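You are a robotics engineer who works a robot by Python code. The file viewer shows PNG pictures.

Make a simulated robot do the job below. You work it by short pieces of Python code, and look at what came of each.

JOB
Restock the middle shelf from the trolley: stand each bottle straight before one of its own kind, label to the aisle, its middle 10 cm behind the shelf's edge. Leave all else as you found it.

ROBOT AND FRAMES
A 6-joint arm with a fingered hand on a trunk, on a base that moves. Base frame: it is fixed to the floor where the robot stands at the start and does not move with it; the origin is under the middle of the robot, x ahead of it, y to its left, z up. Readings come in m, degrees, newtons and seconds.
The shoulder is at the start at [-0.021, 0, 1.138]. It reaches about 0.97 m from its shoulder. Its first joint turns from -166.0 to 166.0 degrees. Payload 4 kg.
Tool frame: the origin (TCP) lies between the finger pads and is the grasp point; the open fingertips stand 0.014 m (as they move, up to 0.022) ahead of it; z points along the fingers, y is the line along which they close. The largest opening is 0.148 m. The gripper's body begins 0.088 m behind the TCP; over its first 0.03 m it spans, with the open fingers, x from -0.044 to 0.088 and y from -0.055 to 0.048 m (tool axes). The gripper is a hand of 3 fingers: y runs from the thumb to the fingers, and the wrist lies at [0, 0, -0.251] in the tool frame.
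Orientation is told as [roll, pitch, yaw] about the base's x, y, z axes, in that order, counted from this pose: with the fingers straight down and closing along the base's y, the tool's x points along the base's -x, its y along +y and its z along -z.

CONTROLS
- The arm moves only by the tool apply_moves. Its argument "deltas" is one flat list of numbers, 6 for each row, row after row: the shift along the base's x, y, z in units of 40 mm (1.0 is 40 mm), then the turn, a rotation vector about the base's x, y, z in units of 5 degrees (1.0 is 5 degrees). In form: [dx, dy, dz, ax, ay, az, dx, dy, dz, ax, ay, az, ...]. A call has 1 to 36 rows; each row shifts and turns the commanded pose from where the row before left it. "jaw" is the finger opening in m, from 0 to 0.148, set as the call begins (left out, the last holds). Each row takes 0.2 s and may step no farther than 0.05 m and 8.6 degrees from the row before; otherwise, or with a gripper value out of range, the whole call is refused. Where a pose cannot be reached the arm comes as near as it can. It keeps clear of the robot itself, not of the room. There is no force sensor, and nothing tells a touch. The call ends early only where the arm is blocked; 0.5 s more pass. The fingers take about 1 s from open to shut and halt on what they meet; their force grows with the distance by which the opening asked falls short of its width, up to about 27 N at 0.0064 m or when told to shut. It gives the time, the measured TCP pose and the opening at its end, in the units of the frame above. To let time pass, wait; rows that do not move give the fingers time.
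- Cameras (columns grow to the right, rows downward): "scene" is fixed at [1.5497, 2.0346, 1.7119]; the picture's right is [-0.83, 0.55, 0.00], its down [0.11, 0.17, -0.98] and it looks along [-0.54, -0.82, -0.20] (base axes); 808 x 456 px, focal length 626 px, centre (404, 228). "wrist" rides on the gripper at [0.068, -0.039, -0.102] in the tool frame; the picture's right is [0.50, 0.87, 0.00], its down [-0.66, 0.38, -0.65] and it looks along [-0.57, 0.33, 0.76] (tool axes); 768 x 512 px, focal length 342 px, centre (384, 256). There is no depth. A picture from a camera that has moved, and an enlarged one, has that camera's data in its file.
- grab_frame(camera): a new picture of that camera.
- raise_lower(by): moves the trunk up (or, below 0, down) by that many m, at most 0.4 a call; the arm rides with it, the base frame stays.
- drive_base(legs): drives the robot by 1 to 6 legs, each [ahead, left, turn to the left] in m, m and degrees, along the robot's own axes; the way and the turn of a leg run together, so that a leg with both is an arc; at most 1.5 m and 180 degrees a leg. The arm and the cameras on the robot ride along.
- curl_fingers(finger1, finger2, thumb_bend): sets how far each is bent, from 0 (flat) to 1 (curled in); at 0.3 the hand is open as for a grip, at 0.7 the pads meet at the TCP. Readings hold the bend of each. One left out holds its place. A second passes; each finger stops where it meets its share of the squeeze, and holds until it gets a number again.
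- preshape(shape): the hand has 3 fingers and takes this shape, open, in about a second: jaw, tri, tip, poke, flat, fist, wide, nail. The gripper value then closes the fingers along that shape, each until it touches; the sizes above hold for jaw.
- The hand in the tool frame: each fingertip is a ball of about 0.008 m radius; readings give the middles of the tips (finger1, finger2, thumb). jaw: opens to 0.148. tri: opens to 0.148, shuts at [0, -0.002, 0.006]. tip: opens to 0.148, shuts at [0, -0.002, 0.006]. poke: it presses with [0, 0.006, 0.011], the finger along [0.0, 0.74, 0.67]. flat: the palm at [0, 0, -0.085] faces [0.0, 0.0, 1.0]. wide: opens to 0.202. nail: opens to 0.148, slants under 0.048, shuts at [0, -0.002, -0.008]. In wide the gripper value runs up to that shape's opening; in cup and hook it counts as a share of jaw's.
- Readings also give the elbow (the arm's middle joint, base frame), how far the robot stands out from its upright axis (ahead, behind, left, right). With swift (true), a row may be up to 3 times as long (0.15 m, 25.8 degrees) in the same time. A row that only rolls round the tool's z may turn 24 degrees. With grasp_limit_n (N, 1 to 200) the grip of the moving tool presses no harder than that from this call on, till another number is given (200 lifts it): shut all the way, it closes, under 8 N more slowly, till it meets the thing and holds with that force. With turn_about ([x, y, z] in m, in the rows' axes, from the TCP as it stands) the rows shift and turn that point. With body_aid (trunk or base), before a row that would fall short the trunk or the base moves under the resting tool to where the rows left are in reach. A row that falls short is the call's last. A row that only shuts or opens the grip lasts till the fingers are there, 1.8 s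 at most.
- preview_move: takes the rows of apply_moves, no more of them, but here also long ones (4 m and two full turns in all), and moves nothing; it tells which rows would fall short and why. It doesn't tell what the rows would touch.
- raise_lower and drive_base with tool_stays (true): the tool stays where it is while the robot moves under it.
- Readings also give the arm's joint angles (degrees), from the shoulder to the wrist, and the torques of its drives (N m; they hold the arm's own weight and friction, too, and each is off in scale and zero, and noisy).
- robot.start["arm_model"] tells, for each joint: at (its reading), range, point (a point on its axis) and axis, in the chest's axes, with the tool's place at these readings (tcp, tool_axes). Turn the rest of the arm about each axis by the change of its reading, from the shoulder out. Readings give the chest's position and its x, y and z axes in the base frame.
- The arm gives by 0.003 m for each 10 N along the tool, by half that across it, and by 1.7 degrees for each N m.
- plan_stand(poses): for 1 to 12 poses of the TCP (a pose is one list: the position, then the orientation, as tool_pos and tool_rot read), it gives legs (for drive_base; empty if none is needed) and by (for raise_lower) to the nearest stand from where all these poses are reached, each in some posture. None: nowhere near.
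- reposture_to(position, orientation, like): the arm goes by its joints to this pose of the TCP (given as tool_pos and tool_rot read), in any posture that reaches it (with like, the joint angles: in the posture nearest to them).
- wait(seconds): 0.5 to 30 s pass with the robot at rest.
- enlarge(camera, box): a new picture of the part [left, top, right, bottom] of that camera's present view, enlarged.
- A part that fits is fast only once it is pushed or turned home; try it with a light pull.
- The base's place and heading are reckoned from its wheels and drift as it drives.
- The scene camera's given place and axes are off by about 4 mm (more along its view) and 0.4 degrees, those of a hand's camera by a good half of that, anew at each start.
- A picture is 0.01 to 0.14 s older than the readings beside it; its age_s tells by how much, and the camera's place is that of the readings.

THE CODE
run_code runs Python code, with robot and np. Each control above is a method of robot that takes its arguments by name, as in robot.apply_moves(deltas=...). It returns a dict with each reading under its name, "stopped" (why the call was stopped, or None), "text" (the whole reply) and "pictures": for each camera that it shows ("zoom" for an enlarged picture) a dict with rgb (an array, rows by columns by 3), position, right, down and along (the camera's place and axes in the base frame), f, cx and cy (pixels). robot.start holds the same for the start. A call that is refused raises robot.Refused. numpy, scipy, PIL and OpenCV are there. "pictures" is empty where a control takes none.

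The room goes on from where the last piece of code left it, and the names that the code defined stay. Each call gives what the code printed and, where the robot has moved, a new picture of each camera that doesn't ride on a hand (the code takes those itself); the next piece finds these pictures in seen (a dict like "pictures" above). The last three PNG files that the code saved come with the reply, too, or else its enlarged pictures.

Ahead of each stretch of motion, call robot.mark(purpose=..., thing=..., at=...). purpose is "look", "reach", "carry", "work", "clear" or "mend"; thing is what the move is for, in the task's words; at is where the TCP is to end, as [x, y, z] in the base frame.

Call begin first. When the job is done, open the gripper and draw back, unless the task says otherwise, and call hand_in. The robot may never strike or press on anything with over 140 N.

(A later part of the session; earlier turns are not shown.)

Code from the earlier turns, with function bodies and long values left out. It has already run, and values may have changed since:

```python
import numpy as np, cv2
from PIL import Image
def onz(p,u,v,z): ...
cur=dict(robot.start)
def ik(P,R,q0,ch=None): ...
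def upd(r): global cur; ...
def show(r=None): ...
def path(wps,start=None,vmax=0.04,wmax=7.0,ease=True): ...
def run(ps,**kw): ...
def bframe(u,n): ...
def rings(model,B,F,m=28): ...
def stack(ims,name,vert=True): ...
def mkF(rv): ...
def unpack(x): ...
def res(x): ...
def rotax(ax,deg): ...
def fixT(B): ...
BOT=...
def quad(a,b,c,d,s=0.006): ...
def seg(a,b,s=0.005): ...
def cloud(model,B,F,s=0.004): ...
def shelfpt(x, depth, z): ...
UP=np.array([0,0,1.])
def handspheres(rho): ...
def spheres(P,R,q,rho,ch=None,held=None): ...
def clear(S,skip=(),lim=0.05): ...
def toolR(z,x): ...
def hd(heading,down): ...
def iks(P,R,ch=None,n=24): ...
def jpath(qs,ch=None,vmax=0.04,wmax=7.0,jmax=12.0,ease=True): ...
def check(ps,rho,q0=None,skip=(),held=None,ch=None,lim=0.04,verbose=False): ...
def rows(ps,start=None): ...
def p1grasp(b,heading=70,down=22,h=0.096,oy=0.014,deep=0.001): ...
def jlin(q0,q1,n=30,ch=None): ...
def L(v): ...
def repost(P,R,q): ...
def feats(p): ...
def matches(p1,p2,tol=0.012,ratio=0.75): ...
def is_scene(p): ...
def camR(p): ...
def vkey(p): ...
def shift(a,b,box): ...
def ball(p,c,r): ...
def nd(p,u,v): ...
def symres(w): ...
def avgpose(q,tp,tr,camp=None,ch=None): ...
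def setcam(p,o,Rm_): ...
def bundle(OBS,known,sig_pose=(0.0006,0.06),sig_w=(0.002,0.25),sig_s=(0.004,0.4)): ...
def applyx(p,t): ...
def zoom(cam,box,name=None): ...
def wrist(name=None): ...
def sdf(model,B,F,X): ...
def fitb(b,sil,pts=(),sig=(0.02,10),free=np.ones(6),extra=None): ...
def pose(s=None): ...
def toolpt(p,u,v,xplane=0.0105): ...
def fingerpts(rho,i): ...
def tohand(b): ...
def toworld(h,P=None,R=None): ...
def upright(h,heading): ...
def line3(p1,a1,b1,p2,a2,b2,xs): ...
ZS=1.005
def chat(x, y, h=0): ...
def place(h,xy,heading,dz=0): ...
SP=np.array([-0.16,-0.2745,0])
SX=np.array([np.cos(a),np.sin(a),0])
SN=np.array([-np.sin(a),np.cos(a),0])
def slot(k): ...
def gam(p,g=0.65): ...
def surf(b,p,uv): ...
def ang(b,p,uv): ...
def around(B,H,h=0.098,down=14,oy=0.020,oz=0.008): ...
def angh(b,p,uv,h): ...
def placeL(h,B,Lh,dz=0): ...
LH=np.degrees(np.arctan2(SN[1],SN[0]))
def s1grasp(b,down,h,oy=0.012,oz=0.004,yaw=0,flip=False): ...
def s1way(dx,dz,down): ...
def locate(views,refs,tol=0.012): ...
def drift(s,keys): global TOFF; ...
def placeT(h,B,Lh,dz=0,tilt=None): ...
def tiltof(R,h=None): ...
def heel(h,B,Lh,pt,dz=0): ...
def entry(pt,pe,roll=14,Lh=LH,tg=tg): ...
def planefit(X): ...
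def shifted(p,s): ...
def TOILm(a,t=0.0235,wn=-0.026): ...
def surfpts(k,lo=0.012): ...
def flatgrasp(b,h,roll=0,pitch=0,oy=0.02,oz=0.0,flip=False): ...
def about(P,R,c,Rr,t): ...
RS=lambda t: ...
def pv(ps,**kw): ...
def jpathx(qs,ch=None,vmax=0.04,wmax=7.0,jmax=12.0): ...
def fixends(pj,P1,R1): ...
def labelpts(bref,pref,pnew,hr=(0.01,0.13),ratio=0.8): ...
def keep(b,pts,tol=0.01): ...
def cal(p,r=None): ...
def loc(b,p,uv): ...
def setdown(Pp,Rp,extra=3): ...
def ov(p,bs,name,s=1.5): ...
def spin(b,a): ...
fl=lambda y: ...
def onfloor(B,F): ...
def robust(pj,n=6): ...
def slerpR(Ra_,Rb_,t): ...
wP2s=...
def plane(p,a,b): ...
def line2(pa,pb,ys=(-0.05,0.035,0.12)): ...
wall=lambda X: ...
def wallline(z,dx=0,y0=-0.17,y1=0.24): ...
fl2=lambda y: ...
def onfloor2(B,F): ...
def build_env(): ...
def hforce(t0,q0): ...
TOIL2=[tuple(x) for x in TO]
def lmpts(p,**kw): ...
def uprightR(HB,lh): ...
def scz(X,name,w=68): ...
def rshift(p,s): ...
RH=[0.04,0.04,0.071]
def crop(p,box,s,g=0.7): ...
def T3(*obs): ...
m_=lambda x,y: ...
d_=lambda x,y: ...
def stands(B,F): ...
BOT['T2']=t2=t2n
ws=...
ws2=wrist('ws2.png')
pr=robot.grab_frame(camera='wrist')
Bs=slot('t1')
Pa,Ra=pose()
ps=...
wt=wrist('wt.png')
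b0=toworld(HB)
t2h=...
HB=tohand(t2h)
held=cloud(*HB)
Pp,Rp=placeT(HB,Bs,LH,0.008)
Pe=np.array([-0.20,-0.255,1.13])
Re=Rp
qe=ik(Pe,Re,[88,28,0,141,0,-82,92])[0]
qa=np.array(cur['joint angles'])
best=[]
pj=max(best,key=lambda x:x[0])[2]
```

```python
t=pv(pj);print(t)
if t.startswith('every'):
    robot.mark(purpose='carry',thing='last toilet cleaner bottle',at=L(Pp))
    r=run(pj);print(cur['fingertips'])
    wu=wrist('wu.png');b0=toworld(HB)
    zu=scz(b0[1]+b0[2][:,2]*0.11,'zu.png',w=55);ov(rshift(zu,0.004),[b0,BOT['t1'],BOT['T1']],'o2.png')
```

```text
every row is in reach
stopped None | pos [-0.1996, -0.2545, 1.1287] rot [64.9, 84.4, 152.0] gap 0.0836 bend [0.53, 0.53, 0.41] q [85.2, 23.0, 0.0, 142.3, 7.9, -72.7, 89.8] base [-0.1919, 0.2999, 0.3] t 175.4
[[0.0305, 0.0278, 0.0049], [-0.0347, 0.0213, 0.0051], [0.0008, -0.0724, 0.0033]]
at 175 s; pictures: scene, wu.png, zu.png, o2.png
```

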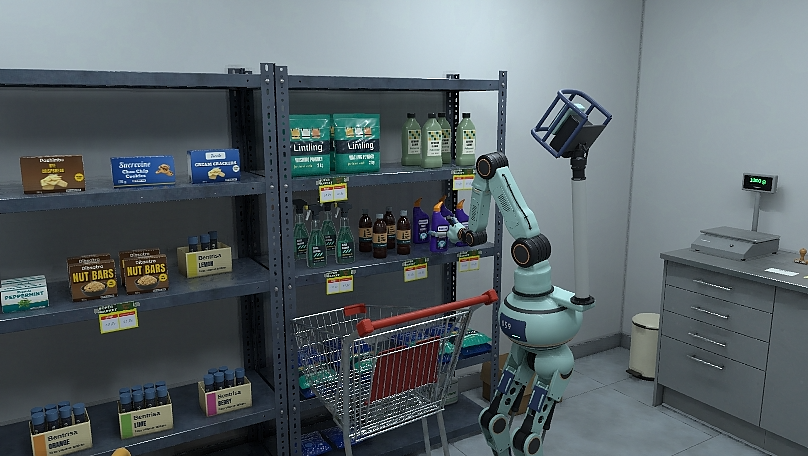

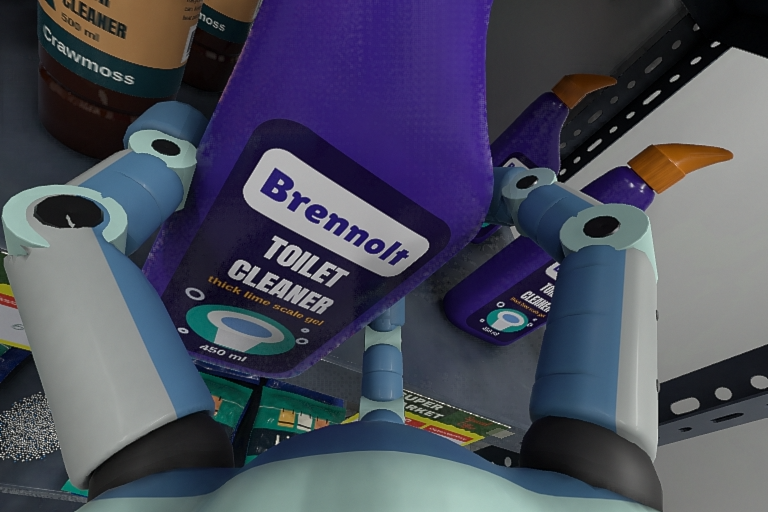

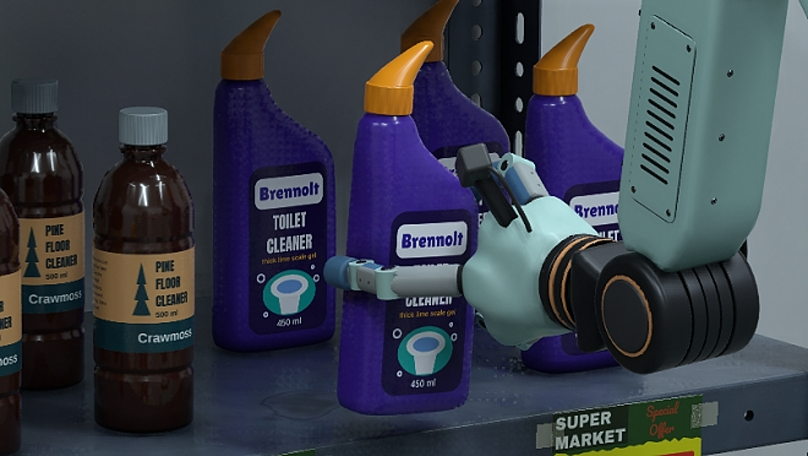

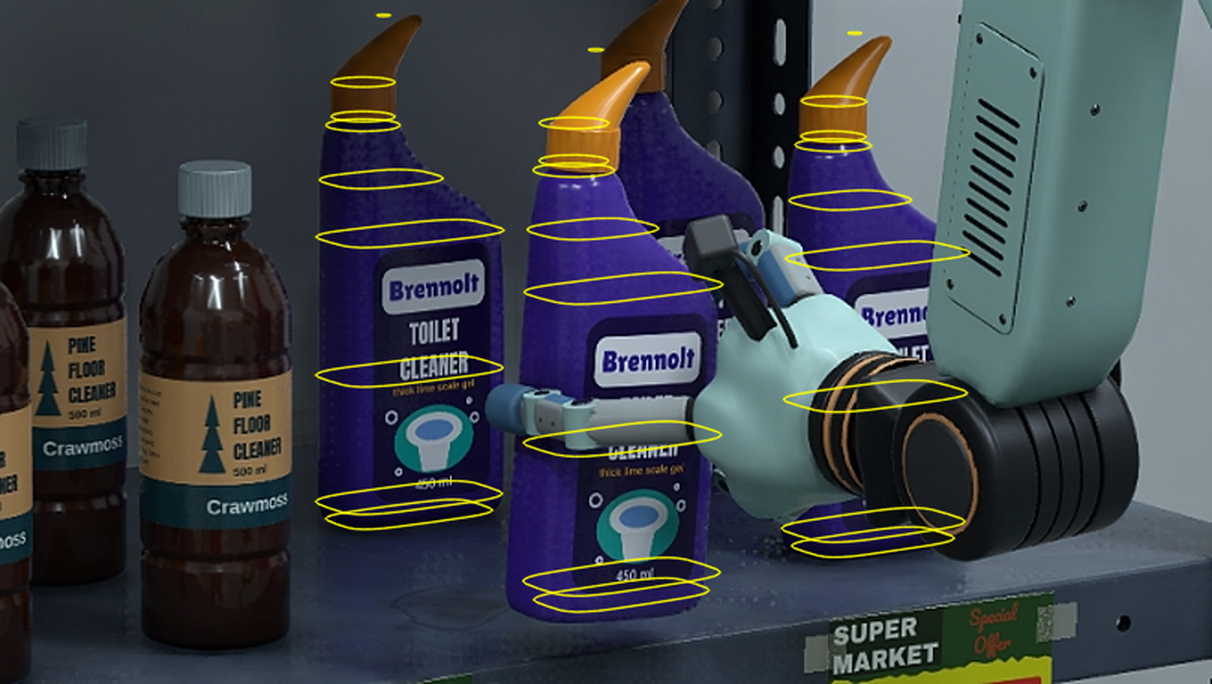

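```python
z2=rshift(zu,0.004)
swu=[(257,8),(235,65),(211,120),(150,262),(491,10),(486,90),(493,190),(465,247),(420,285),(360,330),(295,376),(250,373),(200,362)]
pwu=lmpts(wu,TL=(265,142),BL=(238,198),TR=(436,240),BR=(394,282),ell=(240,329),ml=(224,354))
szu=[(355,150),(350,210),(344,310),(338,385),(473,335),(469,392),(365,100),(413,102),(375,414)]
ta=fitb(b0,[(wu,swu)],pts=pwu,sig=(0.01,6))
tb=fitb(b0,[(wu,swu),(z2,szu)],pts=pwu+lmpts(z2,ell=(425,352),ml=(424,383),TL=(397,226),TR=(468,221),BL=(395,260),BR=(466,254))+[((0.0048,0,0.2349),z2,(431,44))],sig=(0.01,6))
ov(z2,[tb],'o2.png');ov(wu,[tb,BOT['T1'],BOT['t2'],BOT['P1']],'o1.png')
print(tohand(tb)[1:])
E=[onz(wu,*uv,ZS) for uv in [(440,400),(515,428),(420,394)]];print([round(-(e-SP)@SN,4) for e in E])
```

```text
res [-0.1 -0.4 -0.2  0.3 -3.2 -1.1  1.3 -0.1  0.8  0.3 -1.3 -0.9  0.6  0.3 -0.2  0.4 -0.6  0.2 -0.2 -0.7  0.7 -0.3  0.5  0.7 -1.1 -0.1 -0.6  0.4  0.8 -0.2 -0. ] 
B [-0.1754 -0.2566  1.0276] u [-0.0399  0.0117  0.9991] n [ 0.0041  0.9999 -0.0115]
res [ 0.4 -0.   0.1  0.1 -2.1  0.3  3.3  0.3  1.3  1.  -0.4 -0.4  1.6  0.4 -0.2  0.2  1.5 -0.8 -1.3  0.2  0.9 -0.2  0.3 -0.1  0.2 -0.3  0.4 -0.5 -1.5  1.6 -0.9
 -0.1  1.7 -1.8  0.5  0.3 -0.3  1.5  1.  -0.7  2.2 -1.8  0.4  1.2 -1.   0.4 -0.7  0.2  1.4 -0.2  0.2  0.   0.2 -0.6  1.8 -0.1 -0.1  0.5 -0.1  0.1  0.3] 
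B [-0.1747 -0.2581  1.0262] u [-0.0474  0.0132  0.9988] n [ 0.0271  0.9996 -0.0119]
[array([-0.1005, -0.0347,  0.0065]), array([[-0.1346, -0.0553,  0.9894],
       [ 0.9906,  0.0183,  0.1358],
       [ 0.0256, -0.9983, -0.0524]])]
[np.float64(-0.0007), np.float64(-0.0023), np.float64(-0.0015)]
at 175 s; pictures: o2.png, o1.png
```

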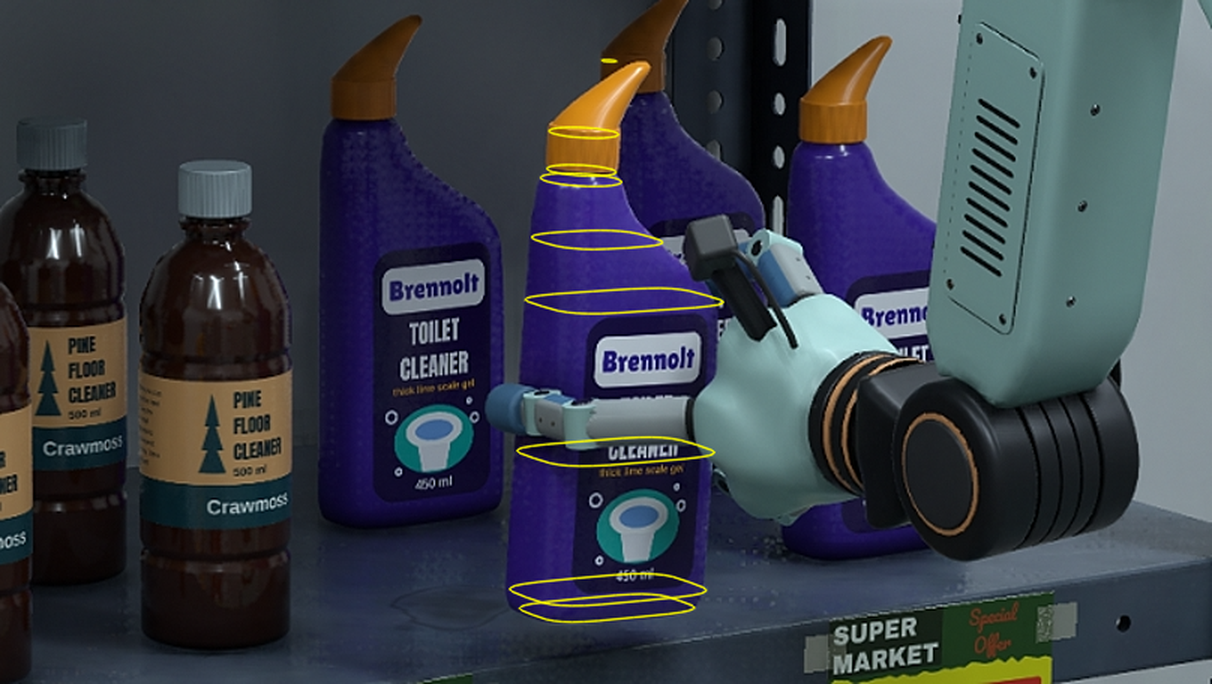

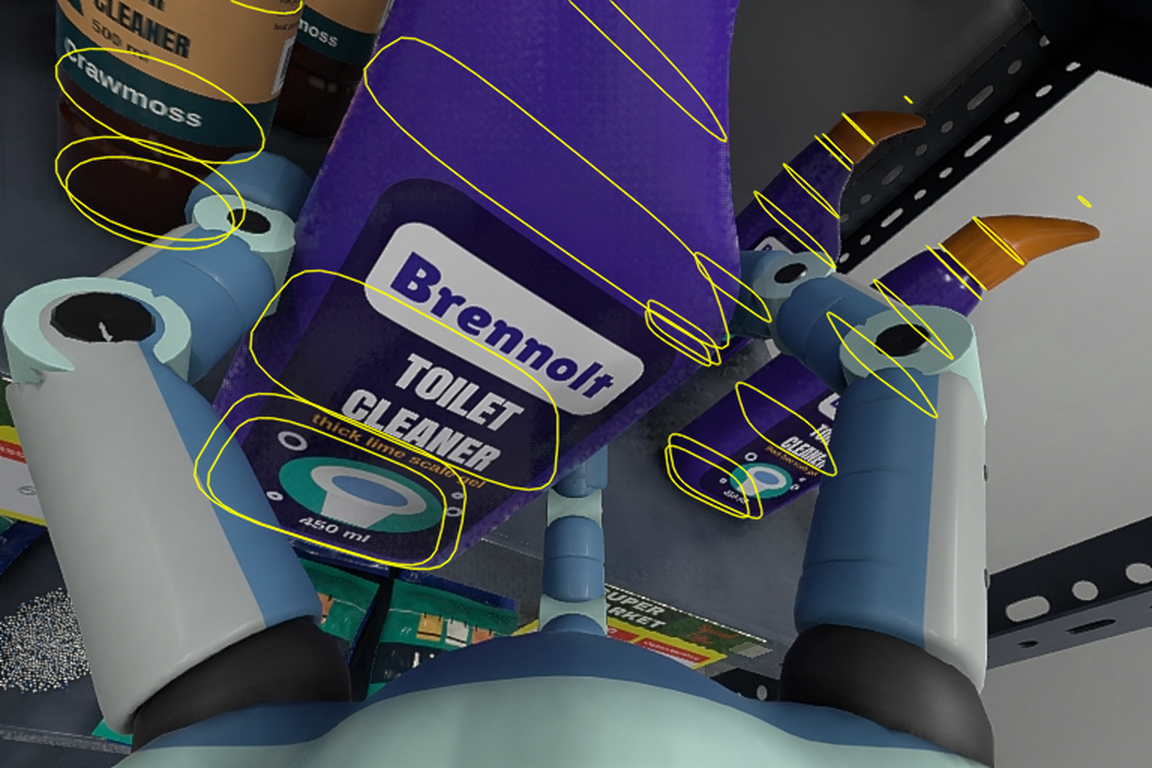

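```python
HB=tohand(tb);held=cloud(*HB)
Bs=slot('t1')-0.0015*SN;Pp,Rp=placeT(HB,Bs,LH,0.008);print(Bs,Pp,SN)
pin=path([(Pp+[0.02,0.05,0.008],Rp),(Pp,Rp)],vmax=0.03)
q=check(pin,RH,held=held,lim=0.06);t=pv(pin);print(t)
print(list(clear(spheres(Pp-[0,0,0.01],Rp,q,0.082)).items()))
if t.startswith('every'):
    robot.mark(purpose='carry',thing='last toilet cleaner bottle',at=L(Pp))
    r=run(pin);print(cur['fingertips'])
    wv=wrist('wv.png');b0=toworld(HB)
    zv=scz(b0[1]+b0[2][:,2]*0.11,'zv.png',w=55);ov(rshift(zv,0.004),[b0,BOT['t1'],BOT['T1']],'o2.png')
```

```text
[-0.2577 -0.3722  1.005 ] [-0.2783 -0.3698  1.1175] [0.0401 0.9992 0.    ]
6 rows; end q [ 96.3  34.9   0.  120.8  -2.9 -62.2  90.2] max joint step 5.1 ik err 0.0 [('held-shelf', (0.01, 5)), ('f2-T1', (0.042, 5)), ('f2-shelf', (0.052, 5)), ('f1-T1', (0.053, 5))]
every row is in reach
[('f2-T1', 0.023), ('f2-shelf', 0.027), ('f1-T1', 0.041)]
stopped None | pos [-0.2779, -0.3697, 1.1166] rot [69.7, 81.7, 155.8] gap 0.0836 bend [0.53, 0.53, 0.41] q [96.0, 34.9, 0.0, 120.8, -2.4, -62.3, 90.0] base [-0.1919, 0.2999, 0.3] t 177.0
[[0.0305, 0.0278, 0.0049], [-0.0335, 0.0219, 0.0054], [0.0008, -0.0724, 0.0033]]
at 177 s; pictures: scene, wv.png, zv.png, o2.png
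```

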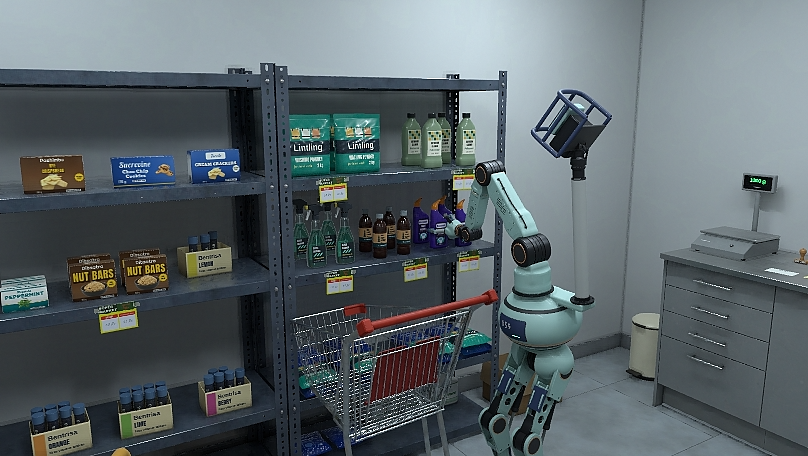

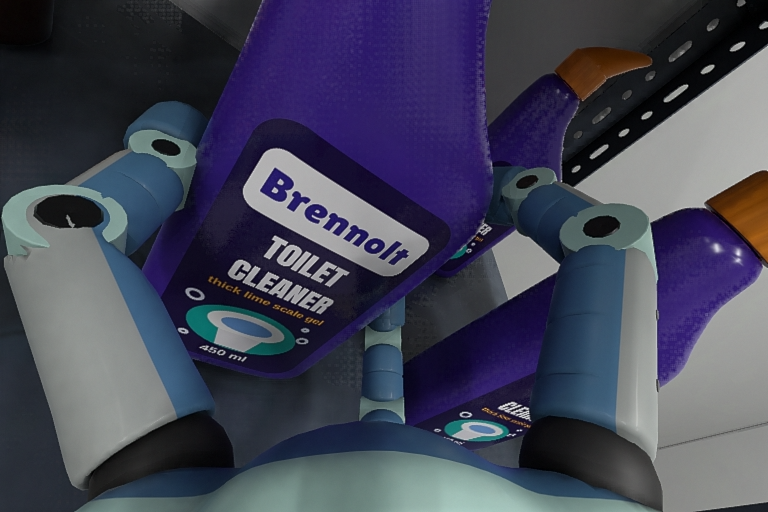

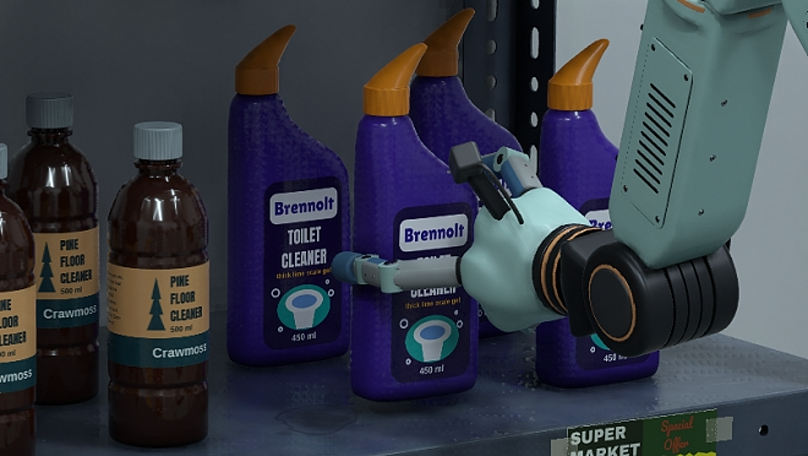

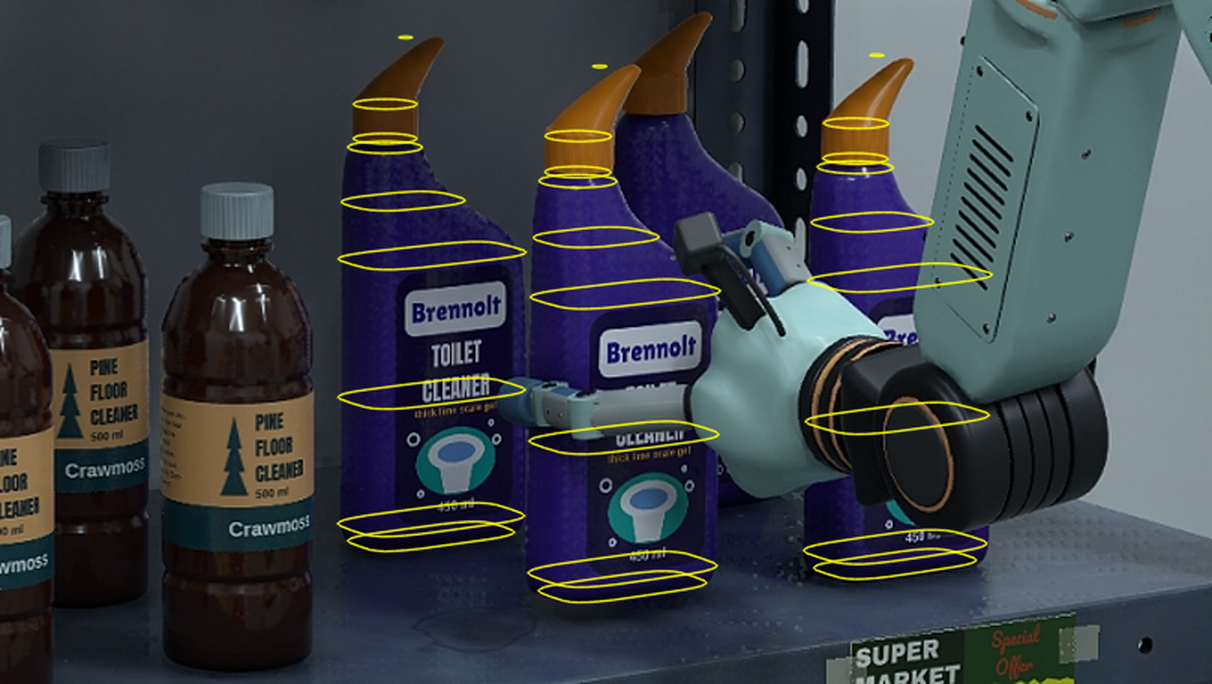

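```python
Pd,Rd=placeT(HB,Bs,LH,-0.0015)
f=setdown(Pd,Rd)
if f>3.0:
    robot.mark(purpose='clear',thing='last toilet cleaner bottle',at=L(pose()[0]+[0.03,0.15,0.02]))
    r=upd(robot.apply_moves(deltas=[0]*6,jaw=0.148));show(r)
    ww=wrist('ww.png');print(cur['fingertips'])
    zw_=scz(b0[1]+b0[2][:,2]*0.11,'zw.png',w=55)
```

```text
stopped None | pos [-0.2783, -0.3708, 1.1093] rot [70.2, 81.7, 156.3] gap 0.0836 bend [0.53, 0.53, 0.41] q [96.0, 36.0, 0.0, 120.6, -2.3, -63.3, 90.0] base [-0.1919, 0.2999, 0.3] t 177.6
shelf carries 3.4 N
shelf carries 9.3 N
stopped None | pos [-0.2785, -0.3701, 1.106] rot [67.3, 81.9, 154.0] gap 0.1469 bend [0.3, 0.3, 0.3] q [96.4, 36.2, 0.0, 120.7, -3.3, -63.4, 90.6] base [-0.1919, 0.2999, 0.3] t 179.8
[[0.0708, 0.0417, 0.0062], [-0.0716, 0.0411, 0.0063], [-0.0001, -0.0818, 0.0063]]
at 180 s; pictures: scene, ww.png, zw.png
```

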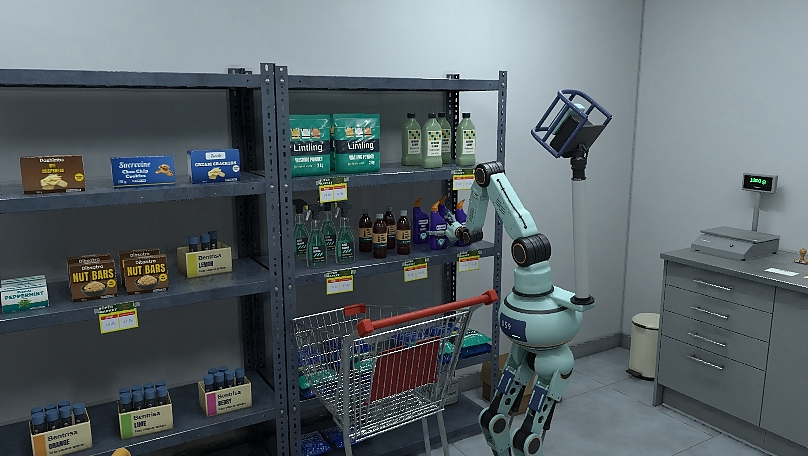

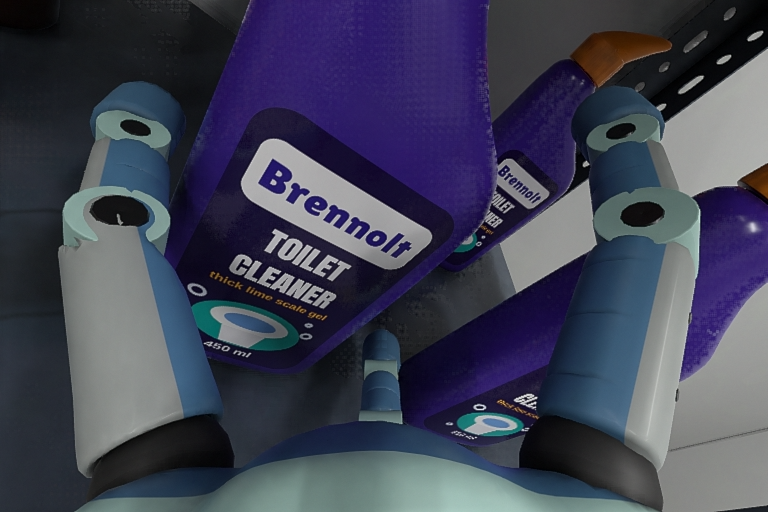

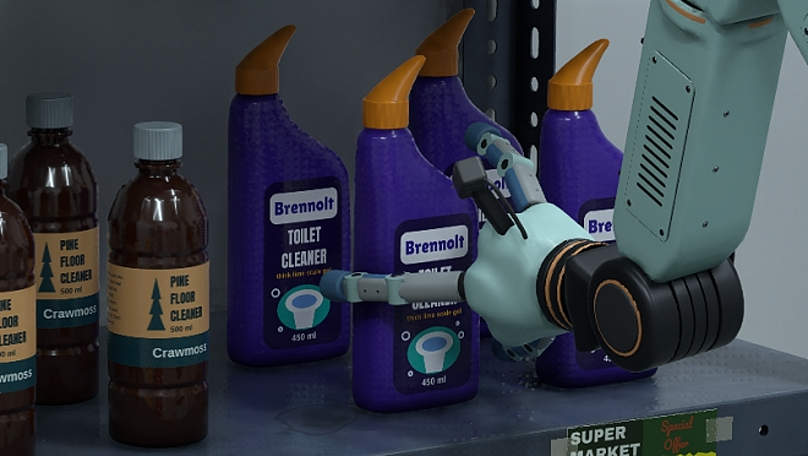

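```python
bq2=fitb([TOIL2,np.r_[Bs[:2],ZS],bframe(UP,hd(LH,0))],[(ww,[(241,8),(219,70),(195,135),(488,10),(488,90),(495,185),(465,240),(420,280),(360,326),(295,374),(250,371),(205,360)])],
  pts=lmpts(ww,TL=(262,131),BL=(235,191),TR=(438,232),BR=(397,274),ell=(246,325),ml=(228,350)),sig=(0.01,6),extra=stands)
BOT['T2']=bq2;build_env()
Pa,Ra=pose()
Rend=rotax(np.array([1.,0,0]),22)@Ra;print(Rend[:,2])
wps=[(Pa+[0.003,0.025,0.003],Ra),(Pa+[0.008,0.07,0.012],slerpR(Ra,Rend,0.08)),(Pa+[0.01,0.20,0.055],Rend)]
ps=path(wps,vmax=0.035)
check(ps,0.082,verbose=True,lim=0.06);t=pv(ps);print(t)
if t.startswith('every'):
    robot.mark(purpose='clear',thing='last toilet cleaner bottle',at=L(ps[-1][0]))
    r=run(ps)
    wx=wrist('wx.png');zx=zoom('scene',[285,180,485,293],'zx.png')
```

```text
res [ 0.8  0.5  0.1 -4.9 -2.2  0.5 -0.4  0.9  0.6 -0.   0.1  0.2  0.2 -0.5  0.8 -0.6 -0.1  0.1 -0.5  0.4  0.  -0.   0.9 -1.  -0.9  1.3 -0.6 -0.   1.3 -0.6  0.9
  0.8 -0.2] 
B [-0.2561 -0.3704  1.0067] u [ 0.0016 -0.0003  1.    ] n [-0.0169  0.9999  0.0004]
[-0.0612 -0.9038 -0.4235]
0 [-0.276 -0.349  1.109] [ 96.  34.   0. 125.  -3. -66.  90.] 0.0 [('th-T2', 0.008), ('f2-T2', 0.021), ('f2-T1', 0.025)]
1 [-0.272 -0.315  1.115] [ 96.  30.   0. 131.  -3. -67.  90.] 0.0 [('th-T2', 0.029), ('f2-shelf', 0.035), ('f2-T2', 0.039)]
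2 [-0.27  -0.281  1.124] [ 97.  24.   0. 137.  -5. -63.  91.] 0.0 [('f2-shelf', 0.043), ('th-T2', 0.058)]
3 [-0.27  -0.248  1.133] [ 98.  16.   0. 141.  -7. -54.  92.] 0.0 []
4 [-0.269 -0.215  1.144] [100.   8.   0. 145. -11. -45.  94.] 0.0 []
5 [-0.269 -0.183  1.157] [102.  -1.   0. 147. -18. -33.  99.] 0.0 []
6 [-0.269 -0.17   1.162] [102.  -4.   0. 147. -22. -29. 103.] 0.5 []
7 rows; end q [102.4  -4.2   0.  147.  -22.  -28.7 103.1] max joint step 11.1 ik err 0.5 [('th-T2', (0.008, 0)), ('f2-T2', (0.021, 0)), ('f2-T1', (0.025, 0)), ('f1-T2', (0.028, 0)), ('f2-shelf', (0.029, 0)), ('f1-T1', (0.042, 0))]
every row is in reach
stopped None | pos [-0.2695, -0.1714, 1.1618] rot [19.2, 63.5, 107.3] gap 0.147 bend [0.3, 0.3, 0.3] q [102.5, -4.1, 0.0, 146.8, -22.0, -28.8, 102.8] base [-0.1919, 0.2999, 0.3] t 181.8
at 182 s; pictures: scene, wx.png, zx.png
```

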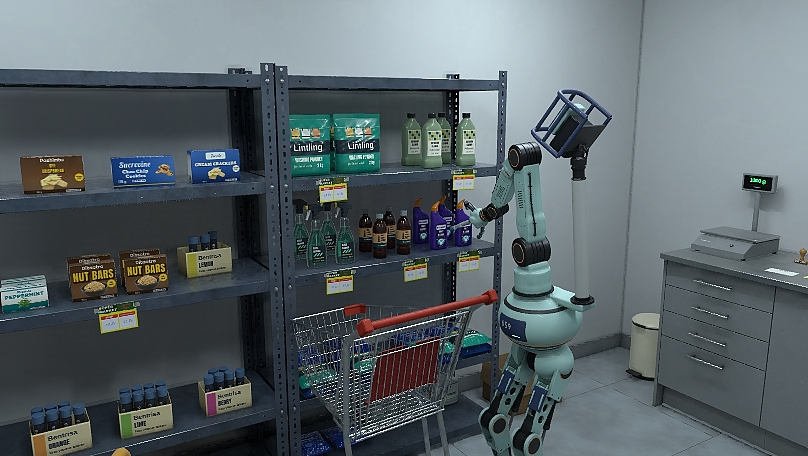

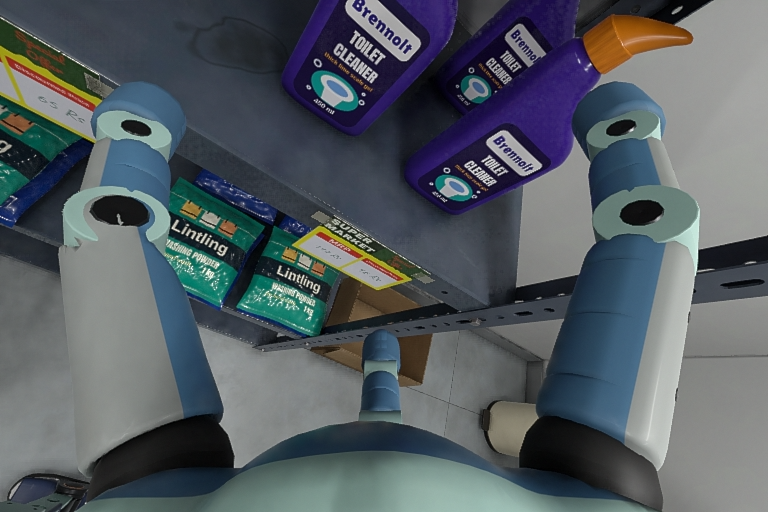

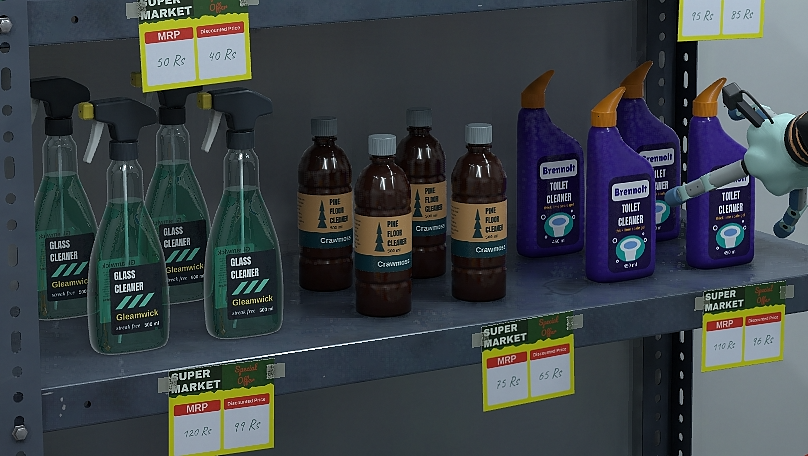

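```python
def rep(nm,b,k,E):
    e=np.mean([-(x-SP)@SN for x in E]);print('>>',nm,'depth',round(-(b[1]-SP)@SN-e,4),'side',round((b[1]-BOT[k][1])@SX,4),'heading',round(np.degrees(np.arctan2(b[2][1,1],b[2][0,1])),1),'edge off',round(e,4))
E=[onz(wx,*uv,ZS) for uv in [(10,24),(113,84),(330,212),(430,272)]]
b=fitb(BOT['T2'],[(wx,[(318,5),(298,45),(282,80),(320,117),(355,135),(400,97),(447,42)])],pts=lmpts(wx,BL=(344,9),TR=(423,42),BR=(403,63),ell=(335,92),ml=(325,108)),sig=(0.01,6),extra=stands);rep('T2',b,'t1',E)
b=fitb(BOT['T1'],[(wx,[(560,47),(480,105),(410,157),(405,175),(430,203),(455,214),(510,190),(565,162)])],pts=lmpts(wx,TL=(503,127),BL=(484,139),TR=(544,166),BR=(524,178),ell=(453,187),ml=(440,196)),sig=(0.01,6),extra=stands);rep('T1',b,'t2',E)
E=[onz(wP2s,*uv,ZS) for uv in [(440,369),(530,392)]]
b=fitb(BOT['P2'],[(wP2s,[(385,92),(355,150),(333,200),(320,232),(350,263),(385,252),(420,203),(465,142),(498,90)])],sig=(0.01,6),extra=stands);rep('P2',b,'p1',E)
s0=robot.start['pictures']['scene']['rgb'];s1_=robot.grab_frame(camera='scene')['pictures']['scene']['rgb']
df=np.abs(cv2.GaussianBlur(s0.astype(float),(0,0),1)-cv2.GaussianBlur(s1_.astype(float),(0,0),1)).max(2)
o=np.concatenate([s0,np.repeat(np.clip(df*5,0,255)[...,None],3,2).astype(np.uint8)],0);Image.fromarray(o).resize((1212,1368),Image.LANCZOS).save('o1.png')
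zy=zoom('scene',[280,290,520,456],'zy.png')
```

```text
res [ 0.6  0.1 -0.1 -1.6 -0.2  2.6 -1.2 -1.  -0.3  0.5 -0.2  0.1  0.   0.3 -0.7  1.   1.1  0.7 -1.   1.2  1.  -1.3  0.2  0.3 -0. ] 
B [-0.2575 -0.3683  1.0054] u [ 0.0006 -0.0001  1.    ] n [-0.0174  0.9998  0.0001]
>> T2 depth 0.1017 side 0.0001 heading 91.0 edge off -0.0041
res [-0.3 -1.2  0.2 -0.3  0.7 -1.  -0.1 -1.4  0.1 -0.9  1.5 -1.2 -0.4  1.9 -0.2  0.5 -0.4 -0.1  1.3 -1.7  0.8 -0.5 -0.1  0.5  0.6 -1.   0.1  0.1 -0.1] 
B [-0.4033 -0.3595  1.0053] u [ 0.0002 -0.0002  1.    ] n [0.0387 0.9993 0.0002]
>> T1 depth 0.0988 side 0.003 heading 87.8 edge off -0.0041
res [-1.7 -0.7 -2.3  0.6  0.5 -2.8 -2.2 -0.7  0.3 -1.7 -0.1 -0. ] 
B [ 0.0739 -0.3875  1.0017] u [-0.0003 -0.      1.    ] n [0.0401 0.9992 0.    ]
>> P2 depth 0.1048 side 0.0013 heading 87.7 edge off -0.0013
at 182 s; pictures: o1.png, zy.png
```

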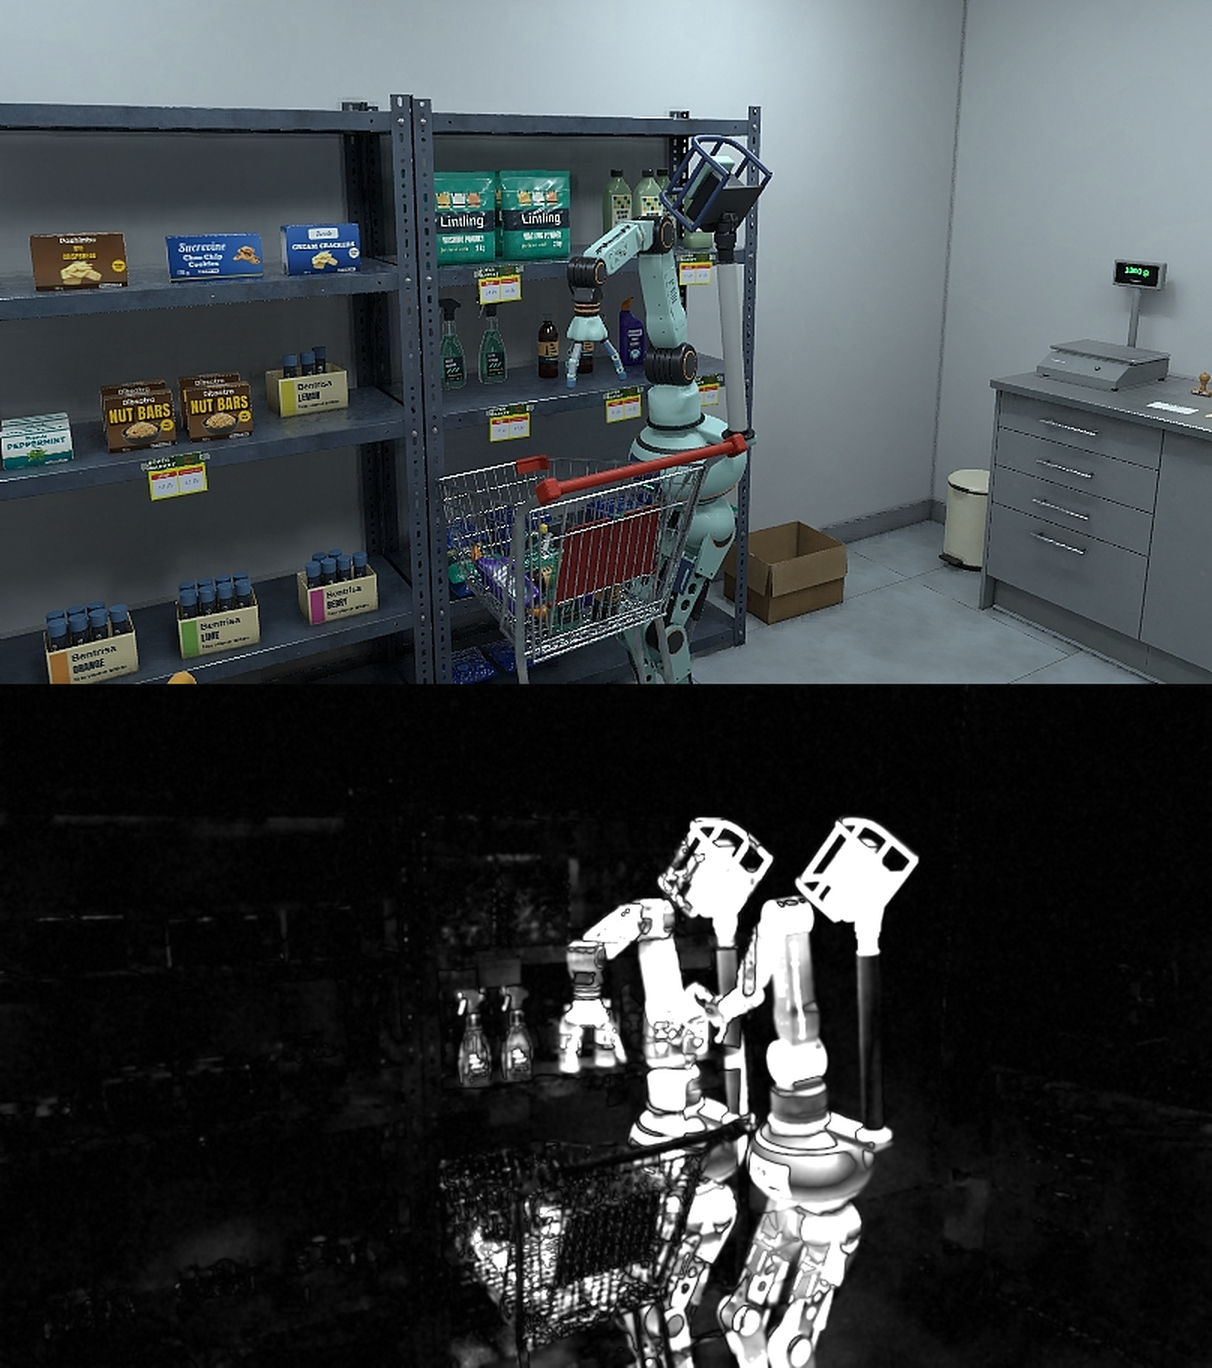

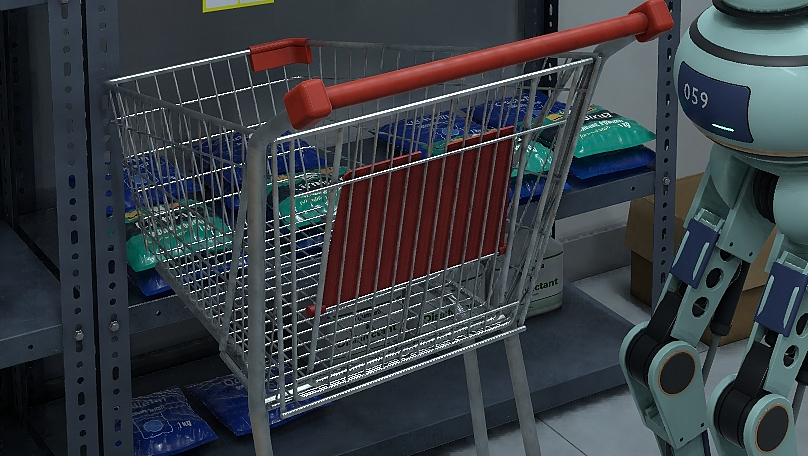

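Request:
hand_in()

```text
Handed in.
```

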